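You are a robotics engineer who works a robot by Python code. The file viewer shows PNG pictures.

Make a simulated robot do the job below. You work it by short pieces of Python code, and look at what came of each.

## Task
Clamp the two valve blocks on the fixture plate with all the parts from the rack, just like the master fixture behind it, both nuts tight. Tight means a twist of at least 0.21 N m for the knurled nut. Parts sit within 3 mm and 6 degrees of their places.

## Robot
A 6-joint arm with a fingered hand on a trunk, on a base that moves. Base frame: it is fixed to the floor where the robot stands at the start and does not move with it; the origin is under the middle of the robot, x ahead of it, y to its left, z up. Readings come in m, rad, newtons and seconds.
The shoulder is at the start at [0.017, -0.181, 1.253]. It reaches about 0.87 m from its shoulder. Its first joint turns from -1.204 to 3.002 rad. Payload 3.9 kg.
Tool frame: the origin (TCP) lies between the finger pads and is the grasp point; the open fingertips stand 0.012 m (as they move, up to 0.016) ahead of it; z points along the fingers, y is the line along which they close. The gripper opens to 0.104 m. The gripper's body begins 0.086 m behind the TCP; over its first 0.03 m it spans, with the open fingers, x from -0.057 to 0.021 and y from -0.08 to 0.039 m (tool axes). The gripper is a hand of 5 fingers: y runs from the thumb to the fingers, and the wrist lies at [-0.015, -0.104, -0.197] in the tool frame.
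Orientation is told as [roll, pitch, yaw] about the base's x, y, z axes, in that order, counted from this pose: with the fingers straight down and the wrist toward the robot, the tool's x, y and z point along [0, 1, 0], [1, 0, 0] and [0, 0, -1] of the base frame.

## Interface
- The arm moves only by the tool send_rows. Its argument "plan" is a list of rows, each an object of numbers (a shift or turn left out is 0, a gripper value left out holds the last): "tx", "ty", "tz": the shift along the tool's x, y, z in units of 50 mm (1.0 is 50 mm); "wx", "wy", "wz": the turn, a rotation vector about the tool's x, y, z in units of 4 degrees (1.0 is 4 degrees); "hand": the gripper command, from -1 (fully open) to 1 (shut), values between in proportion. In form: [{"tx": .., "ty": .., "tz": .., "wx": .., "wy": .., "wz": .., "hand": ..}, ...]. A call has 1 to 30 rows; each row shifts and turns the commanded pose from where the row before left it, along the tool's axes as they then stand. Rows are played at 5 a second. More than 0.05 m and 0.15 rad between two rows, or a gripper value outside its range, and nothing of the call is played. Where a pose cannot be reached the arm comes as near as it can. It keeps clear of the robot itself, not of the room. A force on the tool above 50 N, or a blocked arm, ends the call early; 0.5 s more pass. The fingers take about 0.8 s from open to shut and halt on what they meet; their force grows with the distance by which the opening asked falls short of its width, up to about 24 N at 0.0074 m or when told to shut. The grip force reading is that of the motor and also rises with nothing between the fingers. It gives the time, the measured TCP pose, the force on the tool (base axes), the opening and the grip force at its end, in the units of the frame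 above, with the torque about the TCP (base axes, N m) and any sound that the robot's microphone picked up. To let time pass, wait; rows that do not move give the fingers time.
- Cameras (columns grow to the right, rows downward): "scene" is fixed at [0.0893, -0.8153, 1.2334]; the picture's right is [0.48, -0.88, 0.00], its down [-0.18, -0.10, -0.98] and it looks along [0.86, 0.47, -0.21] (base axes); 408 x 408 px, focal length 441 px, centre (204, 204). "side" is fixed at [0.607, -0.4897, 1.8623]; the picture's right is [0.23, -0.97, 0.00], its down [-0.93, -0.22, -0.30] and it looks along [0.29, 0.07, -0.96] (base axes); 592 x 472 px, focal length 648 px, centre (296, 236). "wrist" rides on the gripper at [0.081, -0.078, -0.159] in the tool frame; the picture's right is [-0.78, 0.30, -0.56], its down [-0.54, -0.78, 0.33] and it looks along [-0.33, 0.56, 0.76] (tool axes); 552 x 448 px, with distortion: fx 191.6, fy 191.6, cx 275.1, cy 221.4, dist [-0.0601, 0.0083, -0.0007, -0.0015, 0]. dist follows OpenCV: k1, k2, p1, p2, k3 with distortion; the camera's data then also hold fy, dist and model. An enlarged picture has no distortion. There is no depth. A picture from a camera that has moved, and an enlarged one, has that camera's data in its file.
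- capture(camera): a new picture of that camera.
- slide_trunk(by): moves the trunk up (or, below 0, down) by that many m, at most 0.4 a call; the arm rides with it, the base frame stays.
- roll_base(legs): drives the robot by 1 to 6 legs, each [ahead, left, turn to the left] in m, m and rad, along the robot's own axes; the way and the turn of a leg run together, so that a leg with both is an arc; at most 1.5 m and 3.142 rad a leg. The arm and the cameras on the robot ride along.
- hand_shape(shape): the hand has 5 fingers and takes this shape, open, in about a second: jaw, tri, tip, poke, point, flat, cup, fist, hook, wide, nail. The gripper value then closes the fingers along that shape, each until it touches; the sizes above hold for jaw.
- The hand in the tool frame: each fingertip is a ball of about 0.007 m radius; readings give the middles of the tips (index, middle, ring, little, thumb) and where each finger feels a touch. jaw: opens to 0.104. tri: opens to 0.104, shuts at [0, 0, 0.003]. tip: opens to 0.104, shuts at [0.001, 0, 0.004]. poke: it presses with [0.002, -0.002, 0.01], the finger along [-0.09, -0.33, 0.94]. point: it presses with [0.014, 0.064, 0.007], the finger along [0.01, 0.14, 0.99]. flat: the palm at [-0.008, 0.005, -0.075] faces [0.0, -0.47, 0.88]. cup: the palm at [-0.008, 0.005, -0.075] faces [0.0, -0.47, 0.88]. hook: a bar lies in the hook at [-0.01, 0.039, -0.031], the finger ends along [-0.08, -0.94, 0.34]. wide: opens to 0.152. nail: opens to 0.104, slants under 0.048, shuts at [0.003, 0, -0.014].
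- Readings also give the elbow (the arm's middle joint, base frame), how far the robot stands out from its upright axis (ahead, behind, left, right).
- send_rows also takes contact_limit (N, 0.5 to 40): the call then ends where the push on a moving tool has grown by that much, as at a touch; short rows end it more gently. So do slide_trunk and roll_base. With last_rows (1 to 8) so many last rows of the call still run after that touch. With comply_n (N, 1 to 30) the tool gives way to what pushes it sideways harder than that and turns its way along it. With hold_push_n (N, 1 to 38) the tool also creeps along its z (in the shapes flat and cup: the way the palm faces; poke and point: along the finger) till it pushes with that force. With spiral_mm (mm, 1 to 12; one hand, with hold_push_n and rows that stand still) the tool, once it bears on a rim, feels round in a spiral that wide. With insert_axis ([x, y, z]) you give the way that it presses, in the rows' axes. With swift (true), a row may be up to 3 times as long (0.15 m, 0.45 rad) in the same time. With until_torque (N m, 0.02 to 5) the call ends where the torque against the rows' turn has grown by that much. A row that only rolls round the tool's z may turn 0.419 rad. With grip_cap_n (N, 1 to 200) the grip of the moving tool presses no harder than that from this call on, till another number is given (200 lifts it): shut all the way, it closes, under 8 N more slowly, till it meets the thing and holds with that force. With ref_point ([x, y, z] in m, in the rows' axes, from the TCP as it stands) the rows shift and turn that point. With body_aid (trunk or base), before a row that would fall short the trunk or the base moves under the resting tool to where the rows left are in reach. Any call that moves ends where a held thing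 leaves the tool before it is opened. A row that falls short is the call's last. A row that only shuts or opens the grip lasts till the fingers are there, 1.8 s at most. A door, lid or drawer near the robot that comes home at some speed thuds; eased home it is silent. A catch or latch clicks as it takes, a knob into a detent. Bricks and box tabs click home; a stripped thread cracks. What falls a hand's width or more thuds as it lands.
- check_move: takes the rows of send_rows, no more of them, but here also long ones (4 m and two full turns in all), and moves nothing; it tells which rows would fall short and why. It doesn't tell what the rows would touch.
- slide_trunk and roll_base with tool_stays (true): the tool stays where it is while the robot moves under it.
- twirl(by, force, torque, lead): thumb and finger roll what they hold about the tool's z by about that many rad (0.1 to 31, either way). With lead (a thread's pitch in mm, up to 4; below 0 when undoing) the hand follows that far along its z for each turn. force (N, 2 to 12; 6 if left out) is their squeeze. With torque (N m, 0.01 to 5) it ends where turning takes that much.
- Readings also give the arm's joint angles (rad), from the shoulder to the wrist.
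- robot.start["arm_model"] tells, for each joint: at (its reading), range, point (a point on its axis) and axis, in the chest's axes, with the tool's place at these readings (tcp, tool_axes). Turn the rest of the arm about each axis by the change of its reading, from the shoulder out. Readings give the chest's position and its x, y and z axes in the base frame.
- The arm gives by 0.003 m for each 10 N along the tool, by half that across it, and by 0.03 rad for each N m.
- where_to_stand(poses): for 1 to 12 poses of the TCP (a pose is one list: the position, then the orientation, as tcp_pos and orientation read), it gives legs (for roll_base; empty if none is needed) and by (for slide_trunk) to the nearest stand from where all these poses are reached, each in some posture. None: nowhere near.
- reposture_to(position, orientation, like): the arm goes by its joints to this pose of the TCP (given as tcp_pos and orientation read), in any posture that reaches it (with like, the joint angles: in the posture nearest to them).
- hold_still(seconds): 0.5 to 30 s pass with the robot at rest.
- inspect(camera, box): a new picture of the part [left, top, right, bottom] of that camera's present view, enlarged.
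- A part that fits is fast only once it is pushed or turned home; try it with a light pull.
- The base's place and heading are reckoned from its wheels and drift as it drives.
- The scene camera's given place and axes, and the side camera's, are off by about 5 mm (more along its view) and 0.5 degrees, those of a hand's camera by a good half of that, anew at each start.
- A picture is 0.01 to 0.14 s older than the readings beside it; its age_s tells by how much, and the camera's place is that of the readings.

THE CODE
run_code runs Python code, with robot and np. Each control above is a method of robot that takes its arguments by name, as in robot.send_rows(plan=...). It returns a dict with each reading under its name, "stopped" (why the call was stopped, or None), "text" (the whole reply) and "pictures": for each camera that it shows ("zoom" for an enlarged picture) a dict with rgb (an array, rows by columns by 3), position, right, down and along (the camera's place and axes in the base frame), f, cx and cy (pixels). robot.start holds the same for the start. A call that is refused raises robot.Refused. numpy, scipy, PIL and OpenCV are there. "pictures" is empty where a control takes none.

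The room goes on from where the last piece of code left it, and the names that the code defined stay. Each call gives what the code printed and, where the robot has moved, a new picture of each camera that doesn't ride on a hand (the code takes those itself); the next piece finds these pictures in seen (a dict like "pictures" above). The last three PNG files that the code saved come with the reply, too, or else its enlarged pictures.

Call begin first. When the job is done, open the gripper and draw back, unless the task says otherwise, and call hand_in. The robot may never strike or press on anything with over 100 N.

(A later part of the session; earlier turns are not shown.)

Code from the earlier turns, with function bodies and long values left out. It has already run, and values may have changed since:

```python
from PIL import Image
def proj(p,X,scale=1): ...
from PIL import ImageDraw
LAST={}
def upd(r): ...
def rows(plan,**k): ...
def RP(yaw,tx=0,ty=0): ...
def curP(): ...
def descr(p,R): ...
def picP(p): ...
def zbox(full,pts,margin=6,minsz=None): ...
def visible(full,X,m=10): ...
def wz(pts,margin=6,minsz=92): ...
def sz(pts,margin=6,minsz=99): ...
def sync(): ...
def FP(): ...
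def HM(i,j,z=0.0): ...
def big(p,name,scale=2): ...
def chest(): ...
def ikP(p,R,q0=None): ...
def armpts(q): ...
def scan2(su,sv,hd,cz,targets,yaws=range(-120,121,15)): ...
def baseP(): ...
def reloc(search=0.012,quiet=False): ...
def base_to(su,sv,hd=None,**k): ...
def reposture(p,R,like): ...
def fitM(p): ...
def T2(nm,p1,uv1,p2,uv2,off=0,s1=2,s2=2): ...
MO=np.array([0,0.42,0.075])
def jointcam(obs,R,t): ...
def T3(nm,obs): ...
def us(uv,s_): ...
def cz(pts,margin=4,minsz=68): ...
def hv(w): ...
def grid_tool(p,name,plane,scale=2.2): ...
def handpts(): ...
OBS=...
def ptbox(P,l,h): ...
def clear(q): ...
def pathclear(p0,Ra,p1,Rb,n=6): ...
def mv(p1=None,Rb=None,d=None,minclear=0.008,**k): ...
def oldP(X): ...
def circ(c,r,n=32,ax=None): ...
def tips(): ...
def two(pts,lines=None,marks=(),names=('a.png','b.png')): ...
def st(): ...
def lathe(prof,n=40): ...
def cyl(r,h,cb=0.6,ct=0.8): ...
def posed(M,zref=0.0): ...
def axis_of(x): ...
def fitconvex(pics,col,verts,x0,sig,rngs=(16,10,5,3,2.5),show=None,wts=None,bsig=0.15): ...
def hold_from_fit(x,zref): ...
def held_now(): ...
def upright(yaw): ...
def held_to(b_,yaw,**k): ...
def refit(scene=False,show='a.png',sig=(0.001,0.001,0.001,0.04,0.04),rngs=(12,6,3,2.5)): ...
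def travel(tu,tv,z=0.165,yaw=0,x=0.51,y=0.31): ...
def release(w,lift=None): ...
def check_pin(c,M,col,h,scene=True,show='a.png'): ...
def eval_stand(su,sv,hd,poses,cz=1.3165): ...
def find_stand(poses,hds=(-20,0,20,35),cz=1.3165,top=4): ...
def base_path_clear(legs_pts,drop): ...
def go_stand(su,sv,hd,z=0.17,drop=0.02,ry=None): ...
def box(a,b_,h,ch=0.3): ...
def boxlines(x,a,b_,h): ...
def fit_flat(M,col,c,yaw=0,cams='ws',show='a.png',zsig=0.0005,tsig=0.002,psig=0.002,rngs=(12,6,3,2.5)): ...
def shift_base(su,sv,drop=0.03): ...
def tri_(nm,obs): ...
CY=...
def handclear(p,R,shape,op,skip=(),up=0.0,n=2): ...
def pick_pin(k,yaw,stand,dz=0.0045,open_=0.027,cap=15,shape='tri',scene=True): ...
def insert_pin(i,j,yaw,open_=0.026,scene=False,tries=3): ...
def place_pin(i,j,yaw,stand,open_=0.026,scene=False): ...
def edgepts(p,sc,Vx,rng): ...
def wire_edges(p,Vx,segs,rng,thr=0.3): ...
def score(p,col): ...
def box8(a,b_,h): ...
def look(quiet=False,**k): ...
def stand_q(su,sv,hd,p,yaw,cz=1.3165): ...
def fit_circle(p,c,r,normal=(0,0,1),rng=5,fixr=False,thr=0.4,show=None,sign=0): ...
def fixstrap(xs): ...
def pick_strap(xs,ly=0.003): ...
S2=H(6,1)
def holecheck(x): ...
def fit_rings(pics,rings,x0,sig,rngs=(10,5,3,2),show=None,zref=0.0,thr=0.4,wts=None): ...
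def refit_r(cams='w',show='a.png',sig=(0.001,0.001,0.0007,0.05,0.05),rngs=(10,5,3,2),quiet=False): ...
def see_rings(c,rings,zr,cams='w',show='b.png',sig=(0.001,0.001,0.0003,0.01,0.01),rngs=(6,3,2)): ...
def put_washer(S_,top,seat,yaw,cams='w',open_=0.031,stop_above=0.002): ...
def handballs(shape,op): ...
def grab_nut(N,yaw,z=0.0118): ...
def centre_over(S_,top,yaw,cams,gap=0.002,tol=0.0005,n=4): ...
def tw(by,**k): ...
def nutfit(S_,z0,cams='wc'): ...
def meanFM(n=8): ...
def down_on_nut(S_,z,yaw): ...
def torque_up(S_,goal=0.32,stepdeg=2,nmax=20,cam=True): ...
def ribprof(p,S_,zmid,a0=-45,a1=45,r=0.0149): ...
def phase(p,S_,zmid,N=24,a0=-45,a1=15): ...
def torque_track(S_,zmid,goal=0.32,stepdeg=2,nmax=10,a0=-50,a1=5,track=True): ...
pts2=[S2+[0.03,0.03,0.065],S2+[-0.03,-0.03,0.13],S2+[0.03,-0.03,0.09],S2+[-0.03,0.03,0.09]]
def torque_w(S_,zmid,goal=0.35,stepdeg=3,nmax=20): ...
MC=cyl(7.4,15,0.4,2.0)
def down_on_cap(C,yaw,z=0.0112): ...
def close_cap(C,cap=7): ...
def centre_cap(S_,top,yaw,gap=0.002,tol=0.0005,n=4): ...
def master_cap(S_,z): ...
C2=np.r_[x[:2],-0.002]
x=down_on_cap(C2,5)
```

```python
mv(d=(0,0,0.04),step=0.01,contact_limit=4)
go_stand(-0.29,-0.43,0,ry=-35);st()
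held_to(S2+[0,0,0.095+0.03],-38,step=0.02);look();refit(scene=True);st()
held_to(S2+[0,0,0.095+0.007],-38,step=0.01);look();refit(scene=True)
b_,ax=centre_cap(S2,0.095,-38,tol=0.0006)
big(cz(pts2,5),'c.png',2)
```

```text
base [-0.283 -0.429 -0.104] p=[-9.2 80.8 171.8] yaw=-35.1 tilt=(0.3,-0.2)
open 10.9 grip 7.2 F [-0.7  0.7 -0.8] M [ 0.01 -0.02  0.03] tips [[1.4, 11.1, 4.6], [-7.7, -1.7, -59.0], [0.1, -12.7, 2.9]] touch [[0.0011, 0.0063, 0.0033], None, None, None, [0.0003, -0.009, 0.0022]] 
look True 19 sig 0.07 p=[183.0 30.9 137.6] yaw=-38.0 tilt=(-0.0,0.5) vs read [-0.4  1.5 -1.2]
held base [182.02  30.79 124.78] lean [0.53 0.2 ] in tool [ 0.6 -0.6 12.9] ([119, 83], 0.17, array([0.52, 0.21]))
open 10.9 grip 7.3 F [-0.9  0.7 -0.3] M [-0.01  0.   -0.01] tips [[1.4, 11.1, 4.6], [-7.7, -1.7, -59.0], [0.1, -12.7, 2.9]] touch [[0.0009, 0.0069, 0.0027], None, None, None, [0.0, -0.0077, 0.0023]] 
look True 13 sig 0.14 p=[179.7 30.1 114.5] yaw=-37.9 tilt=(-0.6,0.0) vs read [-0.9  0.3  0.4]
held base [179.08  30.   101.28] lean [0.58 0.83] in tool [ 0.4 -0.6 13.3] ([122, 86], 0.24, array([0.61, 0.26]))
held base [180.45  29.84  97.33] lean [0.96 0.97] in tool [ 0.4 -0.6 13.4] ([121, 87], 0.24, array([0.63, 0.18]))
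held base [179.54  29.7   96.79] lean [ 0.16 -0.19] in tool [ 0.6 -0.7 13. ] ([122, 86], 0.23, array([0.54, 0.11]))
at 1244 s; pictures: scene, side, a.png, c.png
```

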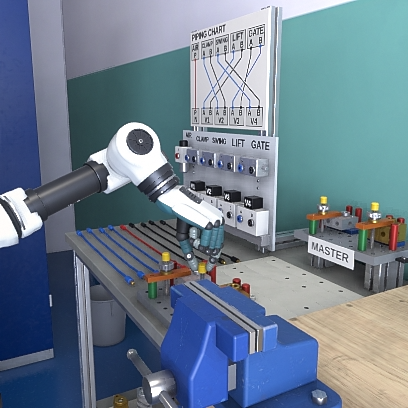

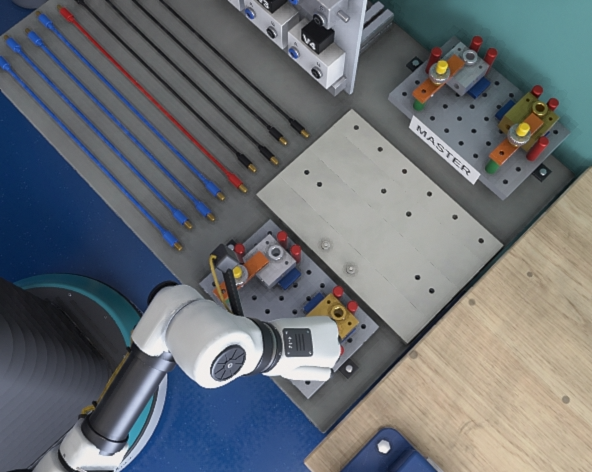

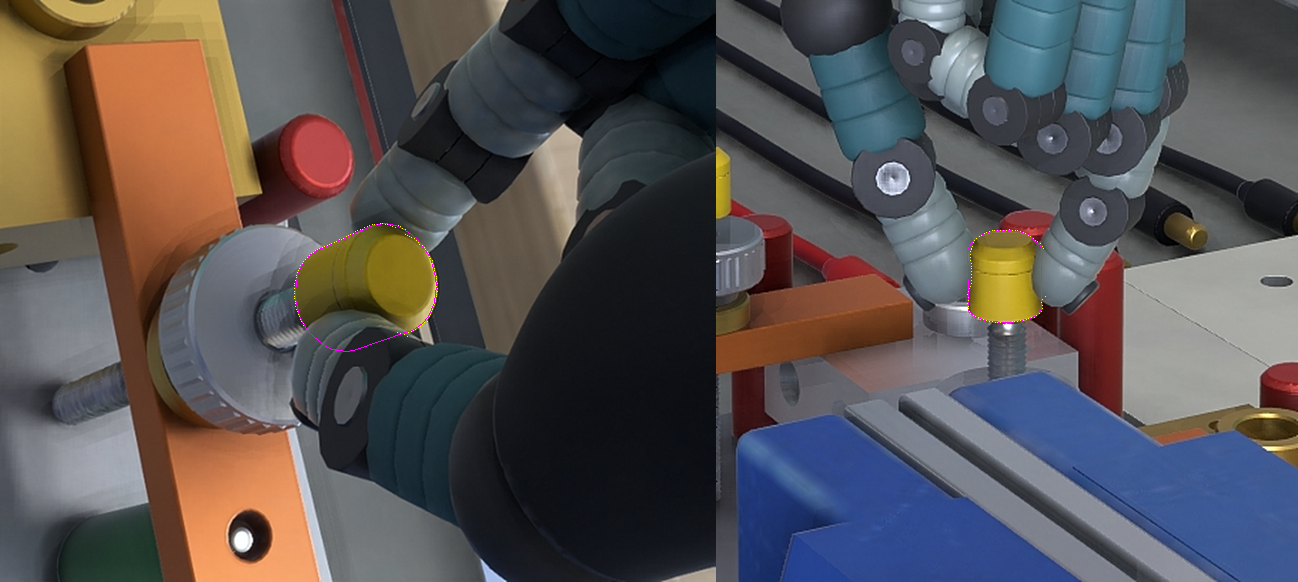

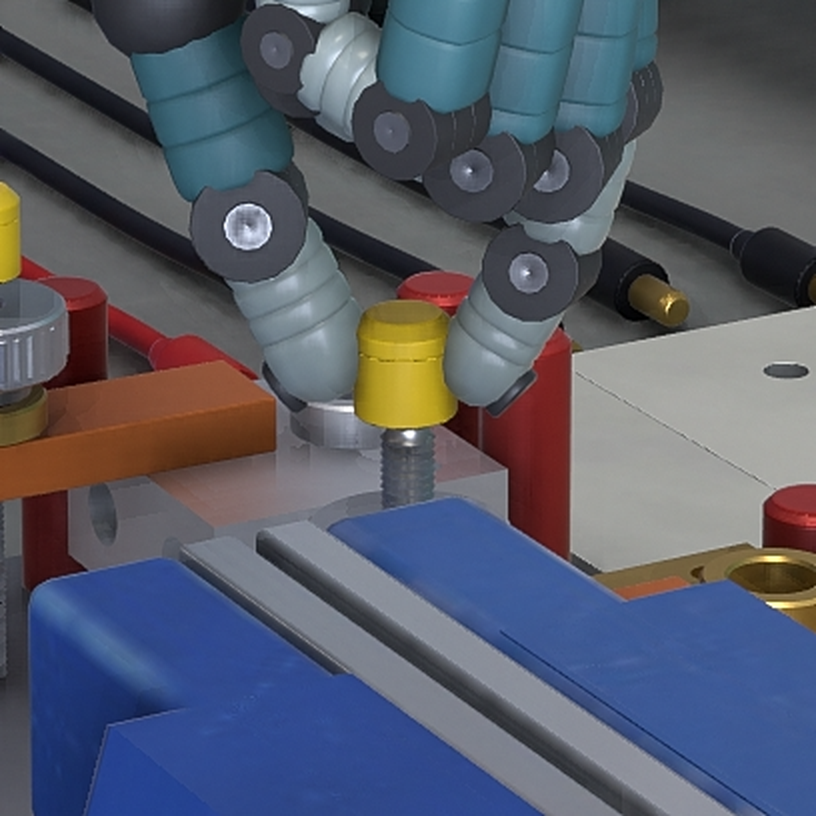

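```python
r=mv(d=(0.0003,0.0002,-0.001),step=0.0015,contact_limit=1.5)
r=mv(d=(0,0,-0.014),step=0.001,contact_limit=2);st();look();refit(scene=True)
big(cz(pts2,5),'c.png',2)
```

```text
STOPPED: stopped in row 14: the force on the tool changed by as much as was asked; the commanded pose now lies on the row's line, as far along as the tool got p=[180.2 30.1 97.5] yaw=-37.8 tilt=(-1.7,0.1) F [-0.2 -1.   0.3]
open 10.7 grip 7.4 F [-0.2 -1.   0.3] M [ 0.02  0.01 -0.01] tips [[1.4, 11.1, 4.6], [-7.7, -1.7, -59.0], [0.1, -12.7, 2.9]] touch [[0.0008, 0.0069, 0.003], None, None, None, [-0.0003, -0.0075, 0.002]] 
look True 13 sig 0.18 p=[180.8 30.2 97.0] yaw=-38.0 tilt=(-1.8,0.1) vs read [0.2 1.1 0.5]
held base [179.94  30.19  84.85] lean [-0.03 -0.18] in tool [ 0.6 -0.9 12.1] ([122, 84], 0.28, array([ 0.55, -0.07]))
at 1248 s; pictures: scene, side, a.png, c.png
```

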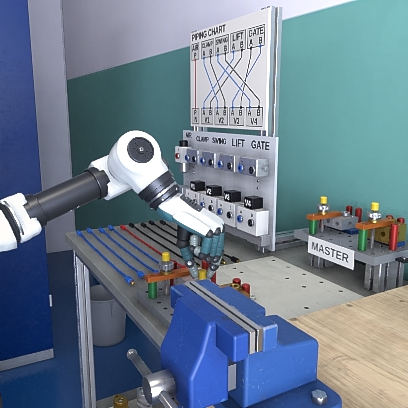

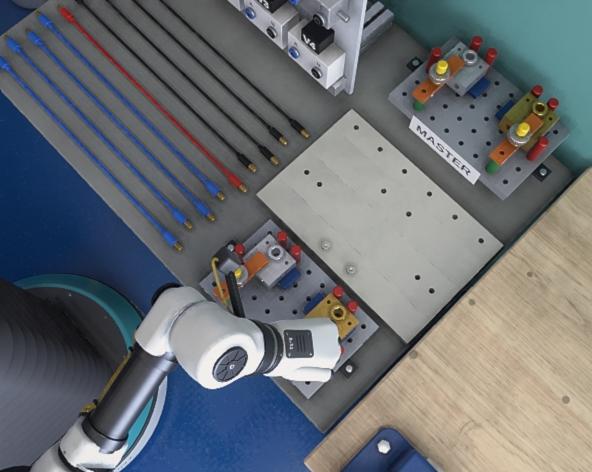

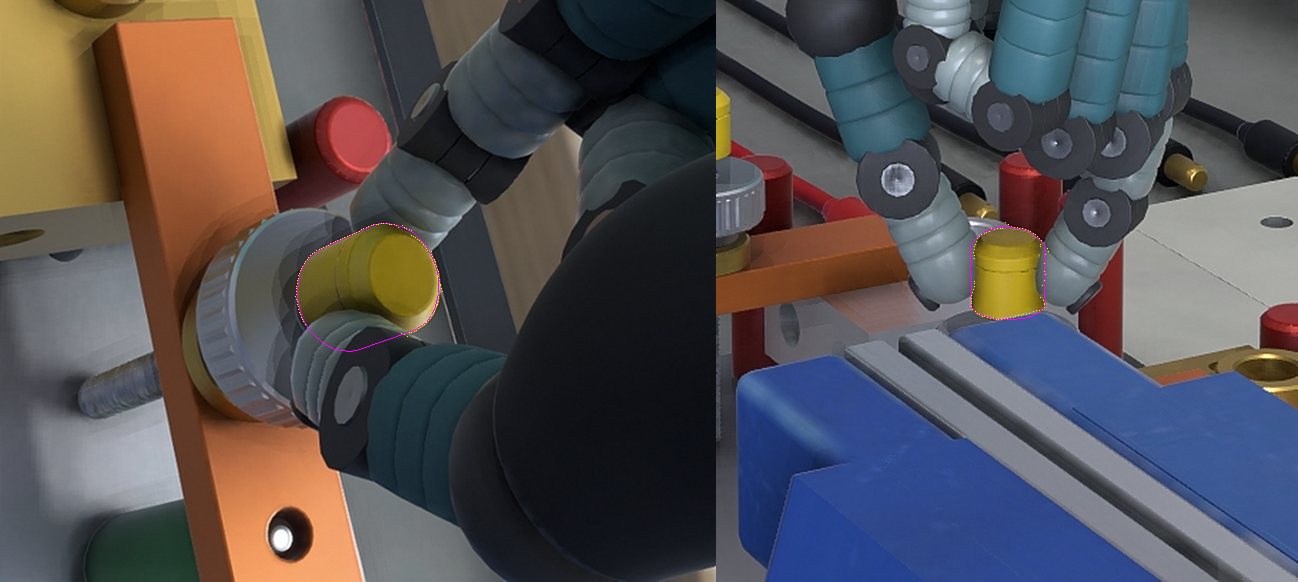

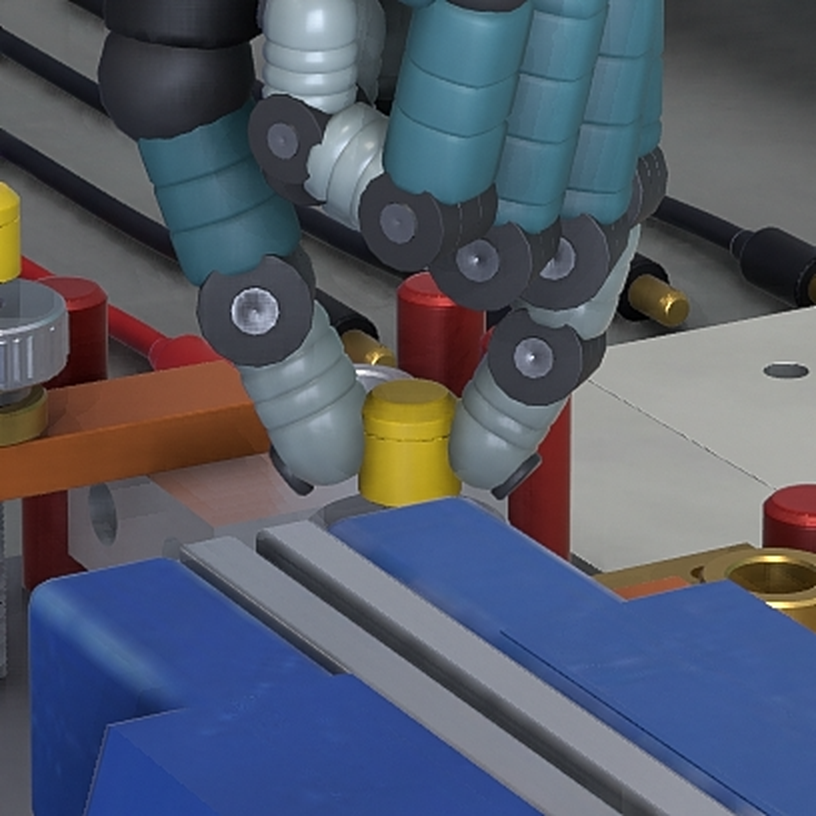

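```python
r=mv(d=(0,0,-0.0015),step=0.0007,contact_limit=3);st()
release(0.026)
mv(d=(0,0,0.055),step=0.008,contact_limit=3);look()
x=check_pin(S2+[0,0,0.085],MC,'yellow',0.015,scene=True)
OBS['stud2']=([0.165,0.015,-0.1],[0.195,0.045,0.102])
mv((0.10,0.08,0.19),RP(-20));look()
allp=[np.array([u,v,z]) for u in (-0.015,0.225) for v in (-0.018,0.138) for z in (0,0.09)]
pw=wz(allp,1);big(pw,'b.png',2)
mv((-0.06,0.10,0.20),RP(-35));look()
ps=sz(allp,1);pm=sz([a+MO for a in allp],1)
Image.fromarray(np.hstack([ps['rgb'],pm['rgb']])).resize((int((ps['rgb'].shape[1]+pm['rgb'].shape[1])*1.5),int(ps['rgb'].shape[0]*1.5)),Image.LANCZOS).save('c.png')
```

```text
open 10.8 grip 6.9 F [ 0.6 -0.3  3.5] M [-0.01  0.    0.01] tips [[1.4, 11.1, 4.6], [-7.7, -1.7, -59.0], [0.1, -12.7, 2.9]] touch [[0.0014, 0.0068, 0.0033], None, None, None, [-0.0002, -0.0082, 0.0024]] 
open 26.7 grip 0.1 F [0.1 0.2 0.6] M [-0.01  0.01 -0.01] tips [[0.5, 20.8, 4.1], [-8.5, -3.8, -48.9], [0.2, -20.4, 3.2]] touch None 
look True 19 sig 0.07 p=[180.9 29.5 150.4] yaw=-37.9 tilt=(-1.8,0.1) vs read [-0.3  1.1  0.5]
pin at [179.8   29.73  84.89] lean [1.08 0.07] ([134, 102], 0.14, array([0.27, 0.08]))
look True 27 sig 0.07 p=[99.1 81.1 189.6] yaw=-20.3 tilt=(-0.1,-0.2) vs read [ 1.   0.1 -0.4]
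look True 20 sig 0.08 p=[-59.1 99.1 200.6] yaw=-34.8 tilt=(-0.0,0.3) vs read [-0.2  1.   0.5]
at 1257 s; pictures: scene, side, a.png, b.png, c.png
```

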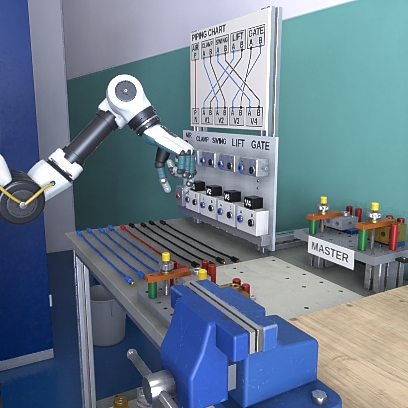

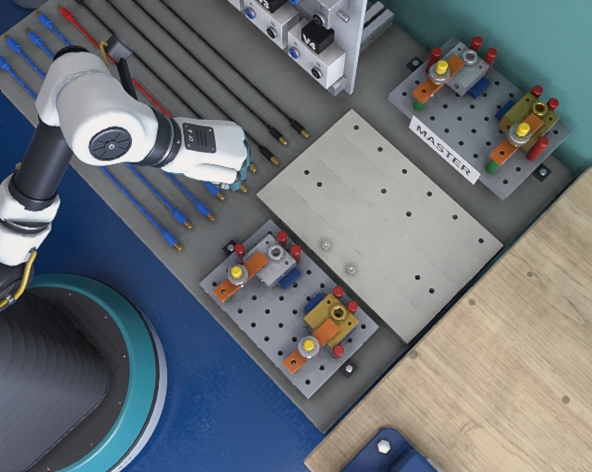

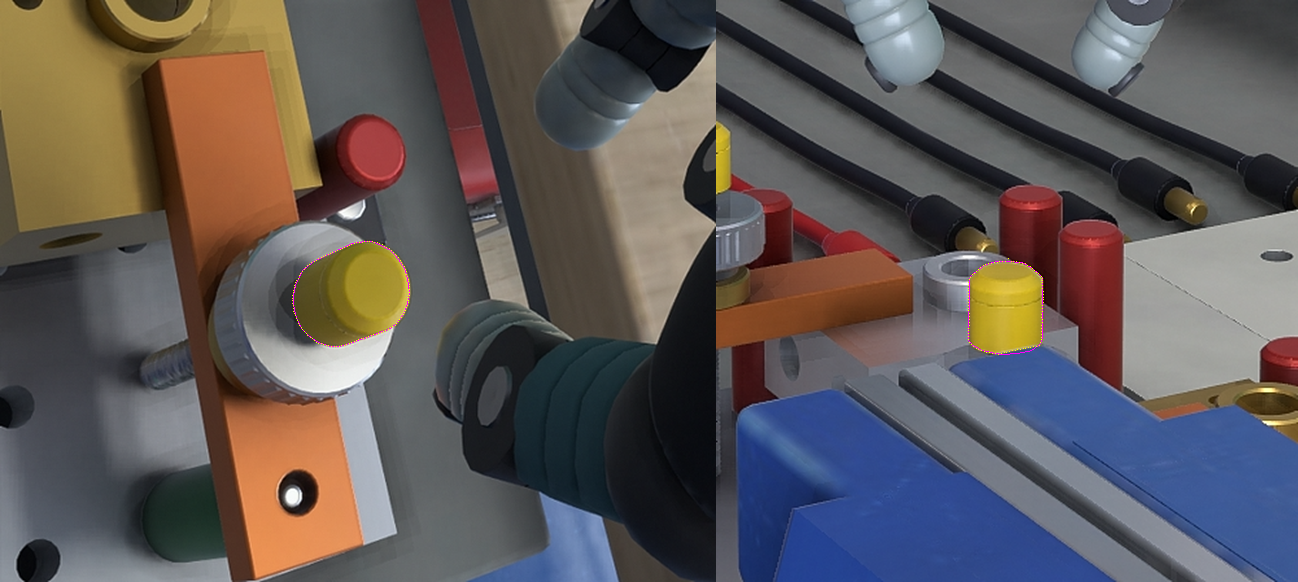

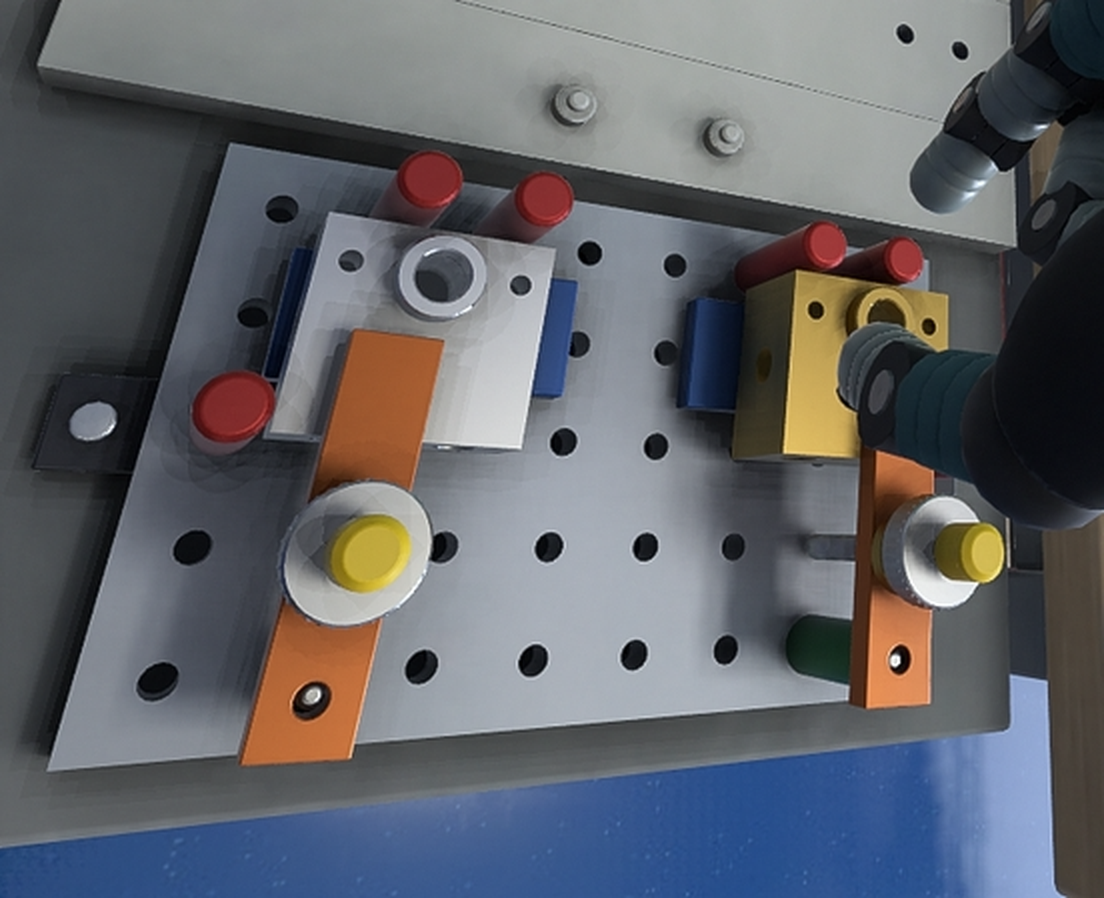

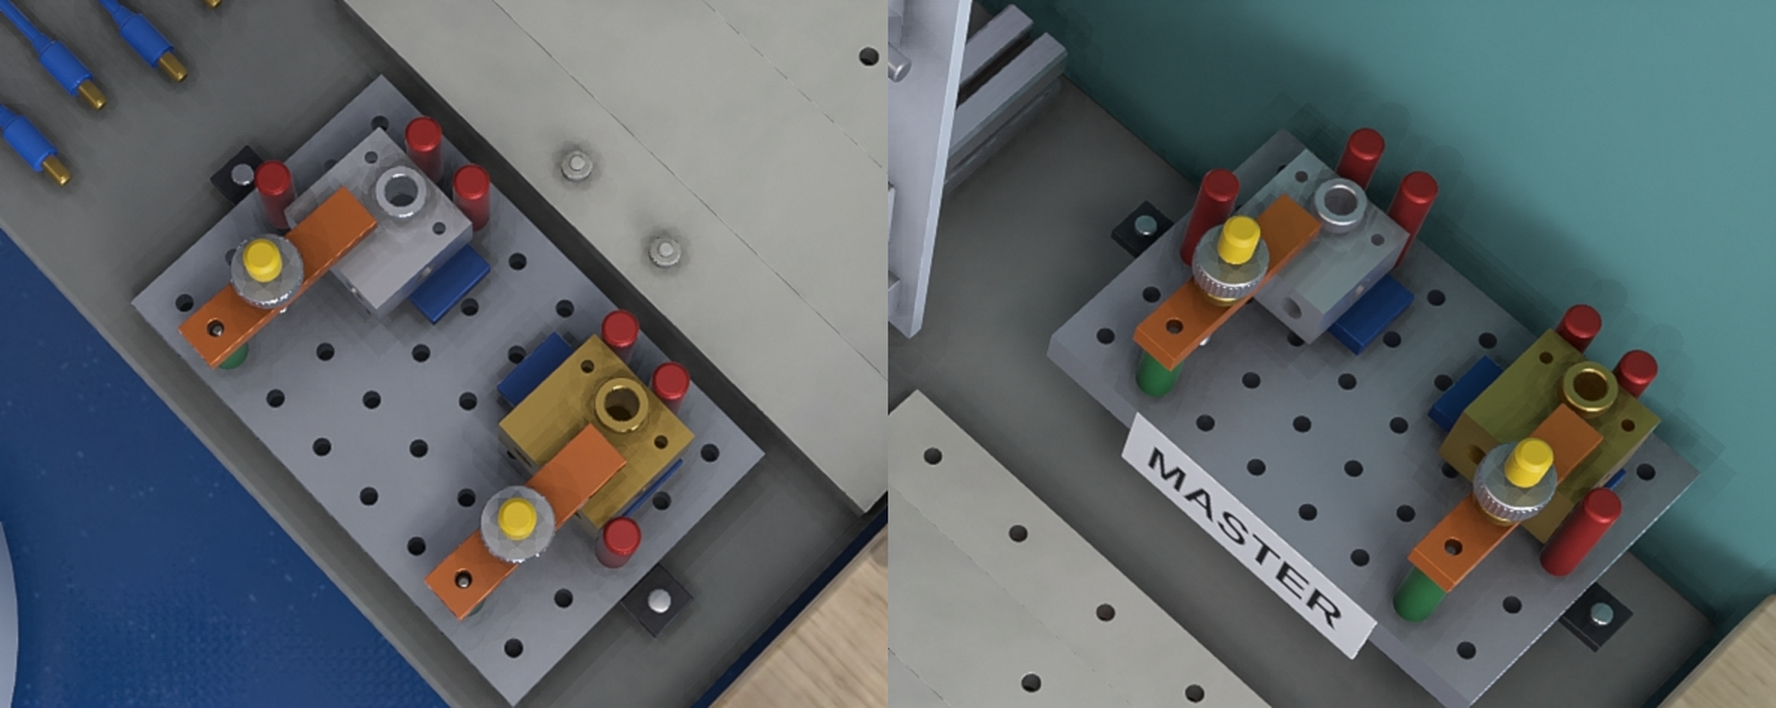

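```python
def rect(u0,u1,v0,v1,z): return np.array([[u0,v0,z],[u1,v0,z],[u1,v1,z],[u0,v1,z],[u0,v0,z]])/1000
def ring(u,v,r,z): a=np.linspace(0,2*np.pi,33);return np.c_[u+r*np.cos(a),v+r*np.sin(a),np.full(33,z)]/1000
L=[rect(19,41,-11,82,46),rect(169,191,-11,82,58),rect(8.3,68.3,56.5,111.5,36),rect(141.7,201.7,56.5,111.5,48),rect(5,85,72.5,107.5,10),rect(125,205,72.5,107.5,10),
   ring(30,30,15,67),ring(180,30,15,79),ring(38.3,98,10.5,44),ring(171.7,98,10.5,56)]+[ring(u,v,8,54.5) for u,v in ((0,60),(30,120),(60,120),(150,120),(180,120),(210,60))]
def ov(p,off,sc=2):
    im=Image.fromarray(p['rgb']).resize((p['rgb'].shape[1]*sc,p['rgb'].shape[0]*sc),Image.LANCZOS);d=ImageDraw.Draw(im)
    for l in L: d.line([tuple(x) for x in proj(p,l+off,sc)],fill=(0,255,0),width=1)
    return im
ov(ps,0).save('a.png');ov(pm,MO).save('b.png');ov(pw,0).save('c.png')
```

```text
at 1257 s; pictures: a.png, b.png, c.png
```

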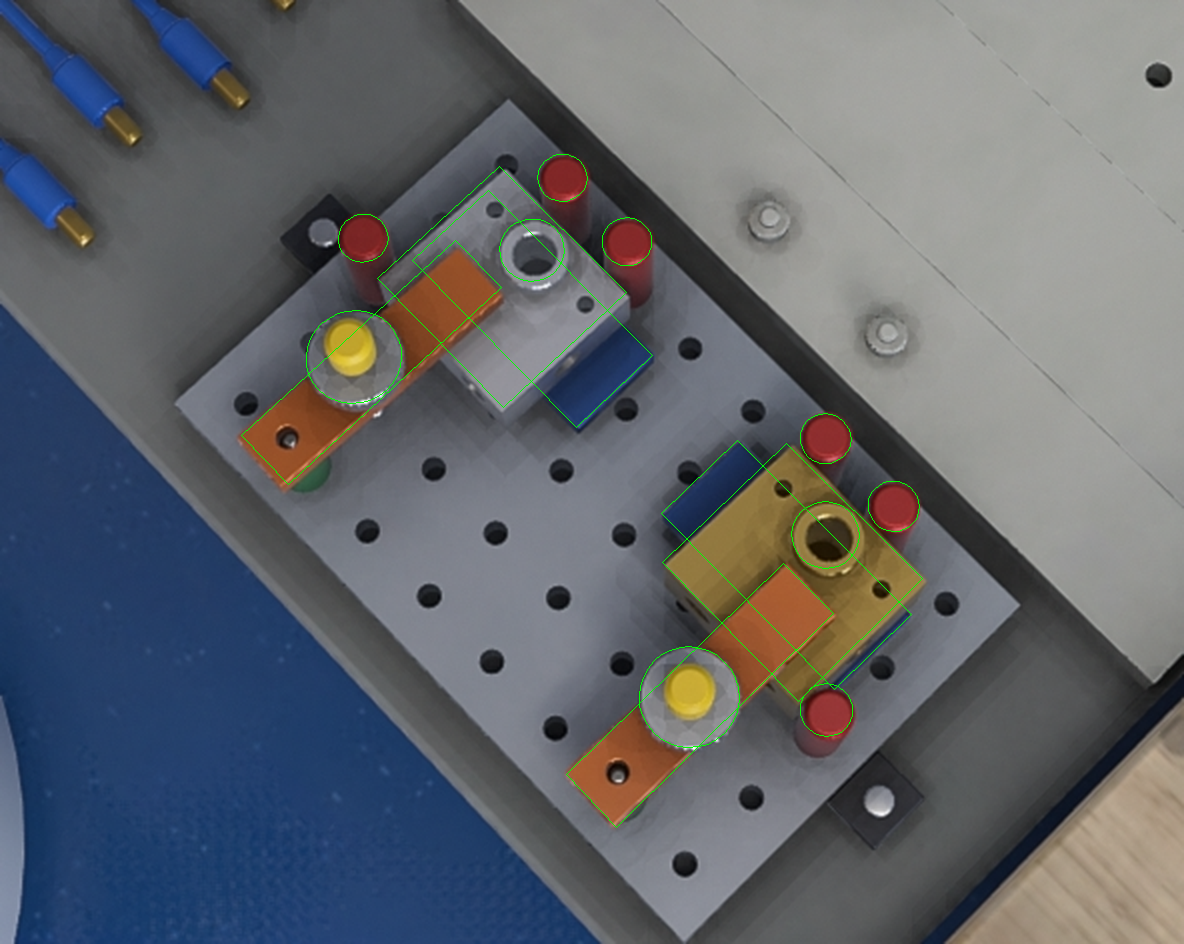

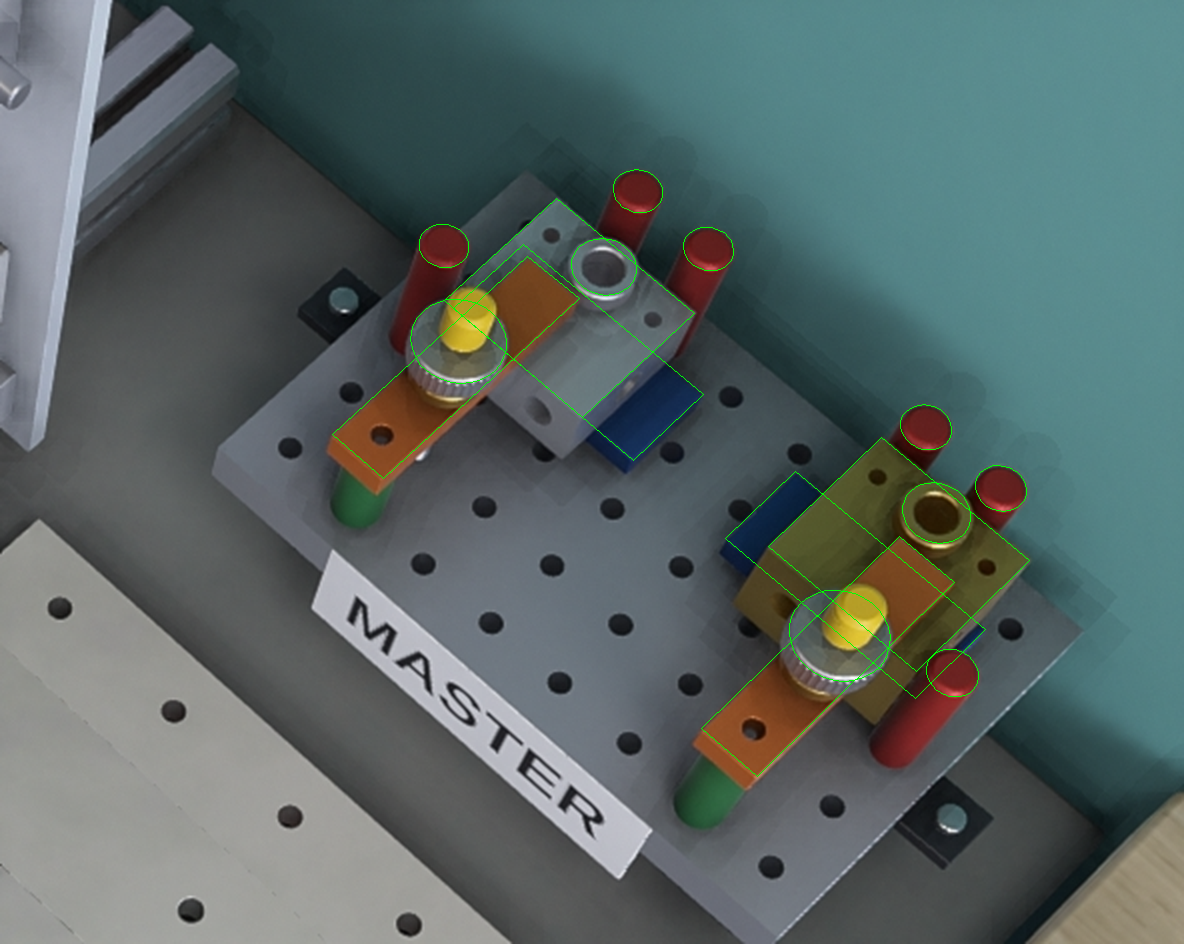

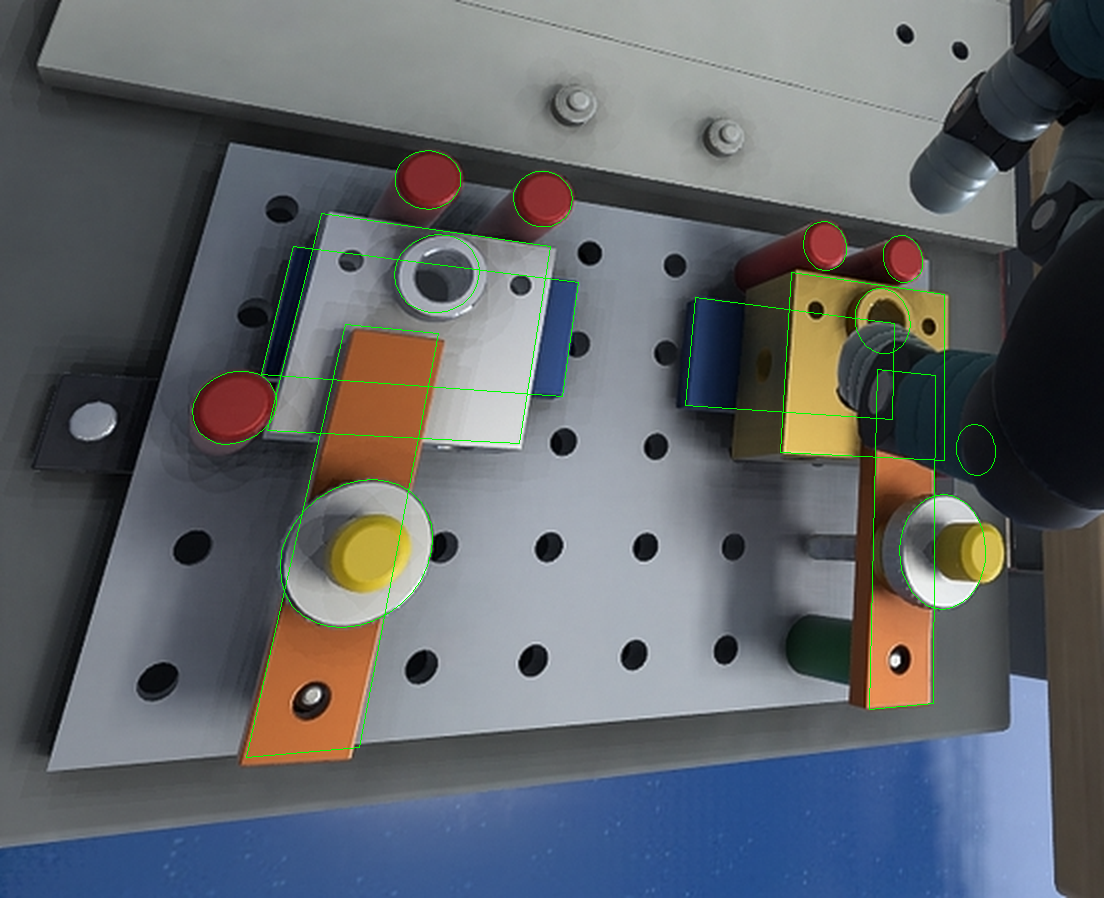

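```python
mv(d=(0,0,0.04));rows([{'hand':-1}]*4);st()
shift_base(-0.30,-0.58,drop=0.02)
upd(robot.hold_still(seconds=2));print(descr(*curP()),LAST.get('sound'))
ims=[]
for cam in ('side','scene'):
    a=robot.start['pictures'][cam]['rgb'];b=robot.capture(camera=cam)['pictures'][cam]['rgb']
    Image.fromarray(np.hstack([a,b])).resize((int(a.shape[1]*2*1.4),int(a.shape[0]*1.4)),Image.LANCZOS).save('a.png' if cam=='side' else 'b.png')
```

```text
open 96.4 grip 0.1 F [ 0.2 -0.1 -0. ] M [0.   0.01 0.  ] tips [[0.2, 55.9, 2.8], [-8.4, -4.2, -47.8], [0.1, -60.1, 1.5]] touch None 
base [-0.303 -0.577 -0.123] p=[-73.8 -49.2 241.9] yaw=-34.8 tilt=(0.1,0.4)
p=[-74.0 -51.0 242.1] yaw=-34.8 tilt=(0.1,0.4) None
at 1265 s; pictures: scene, side, a.png, b.png
```

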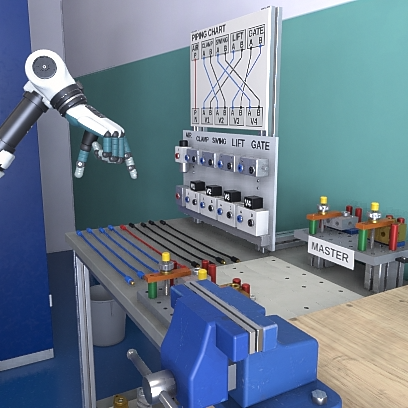

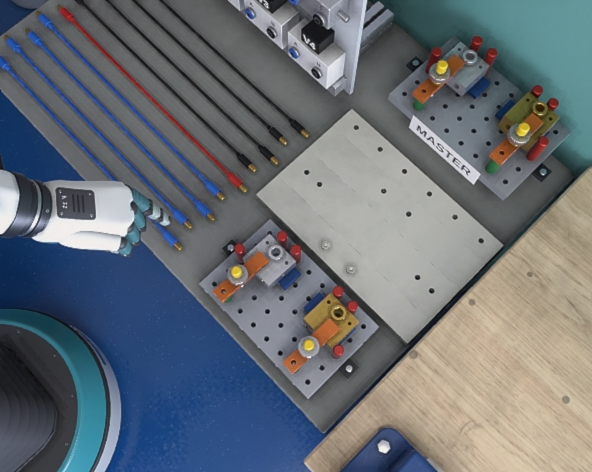

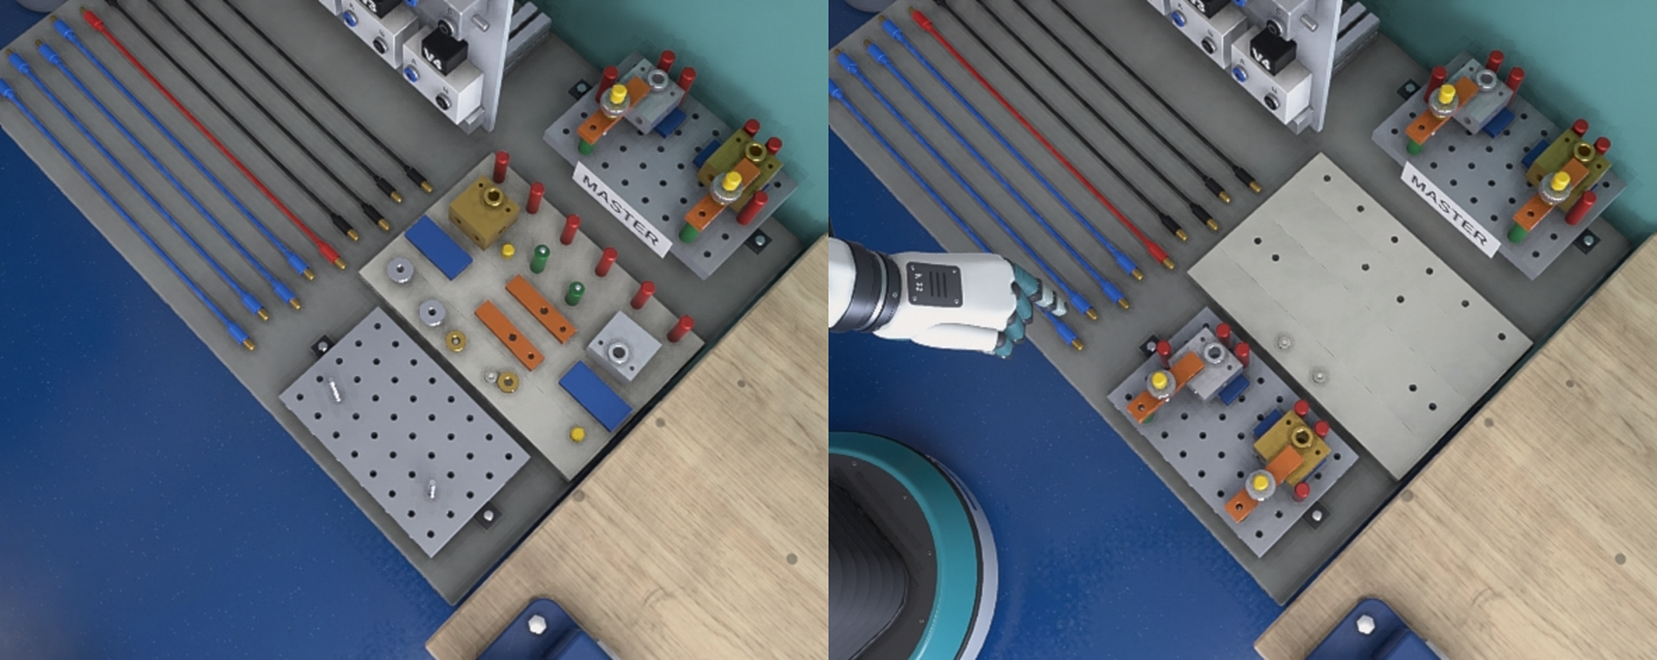

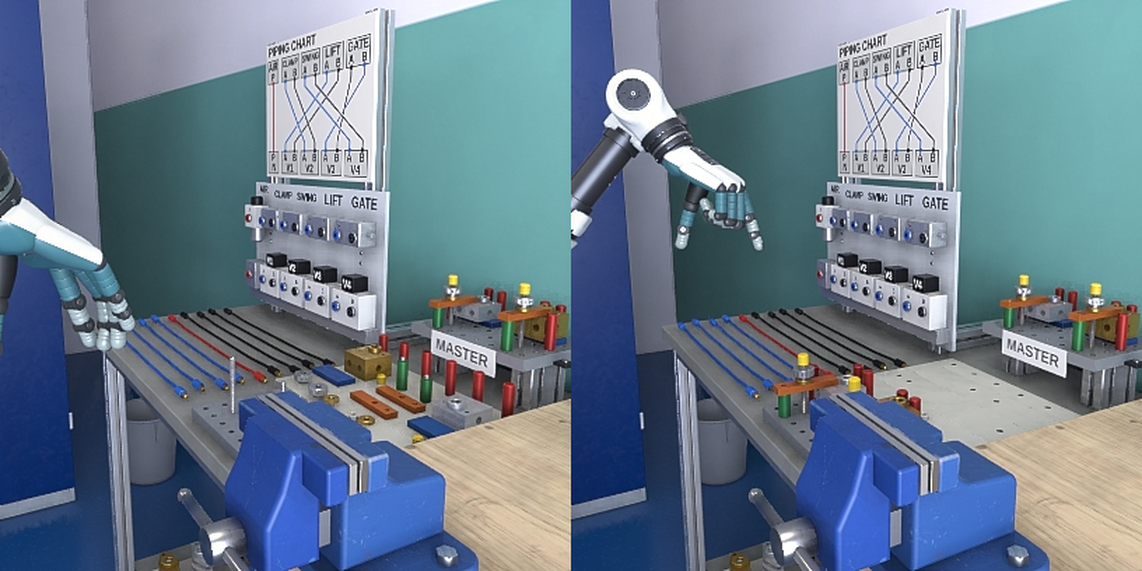

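Request:
hand_in()

```text
Handed in.
```

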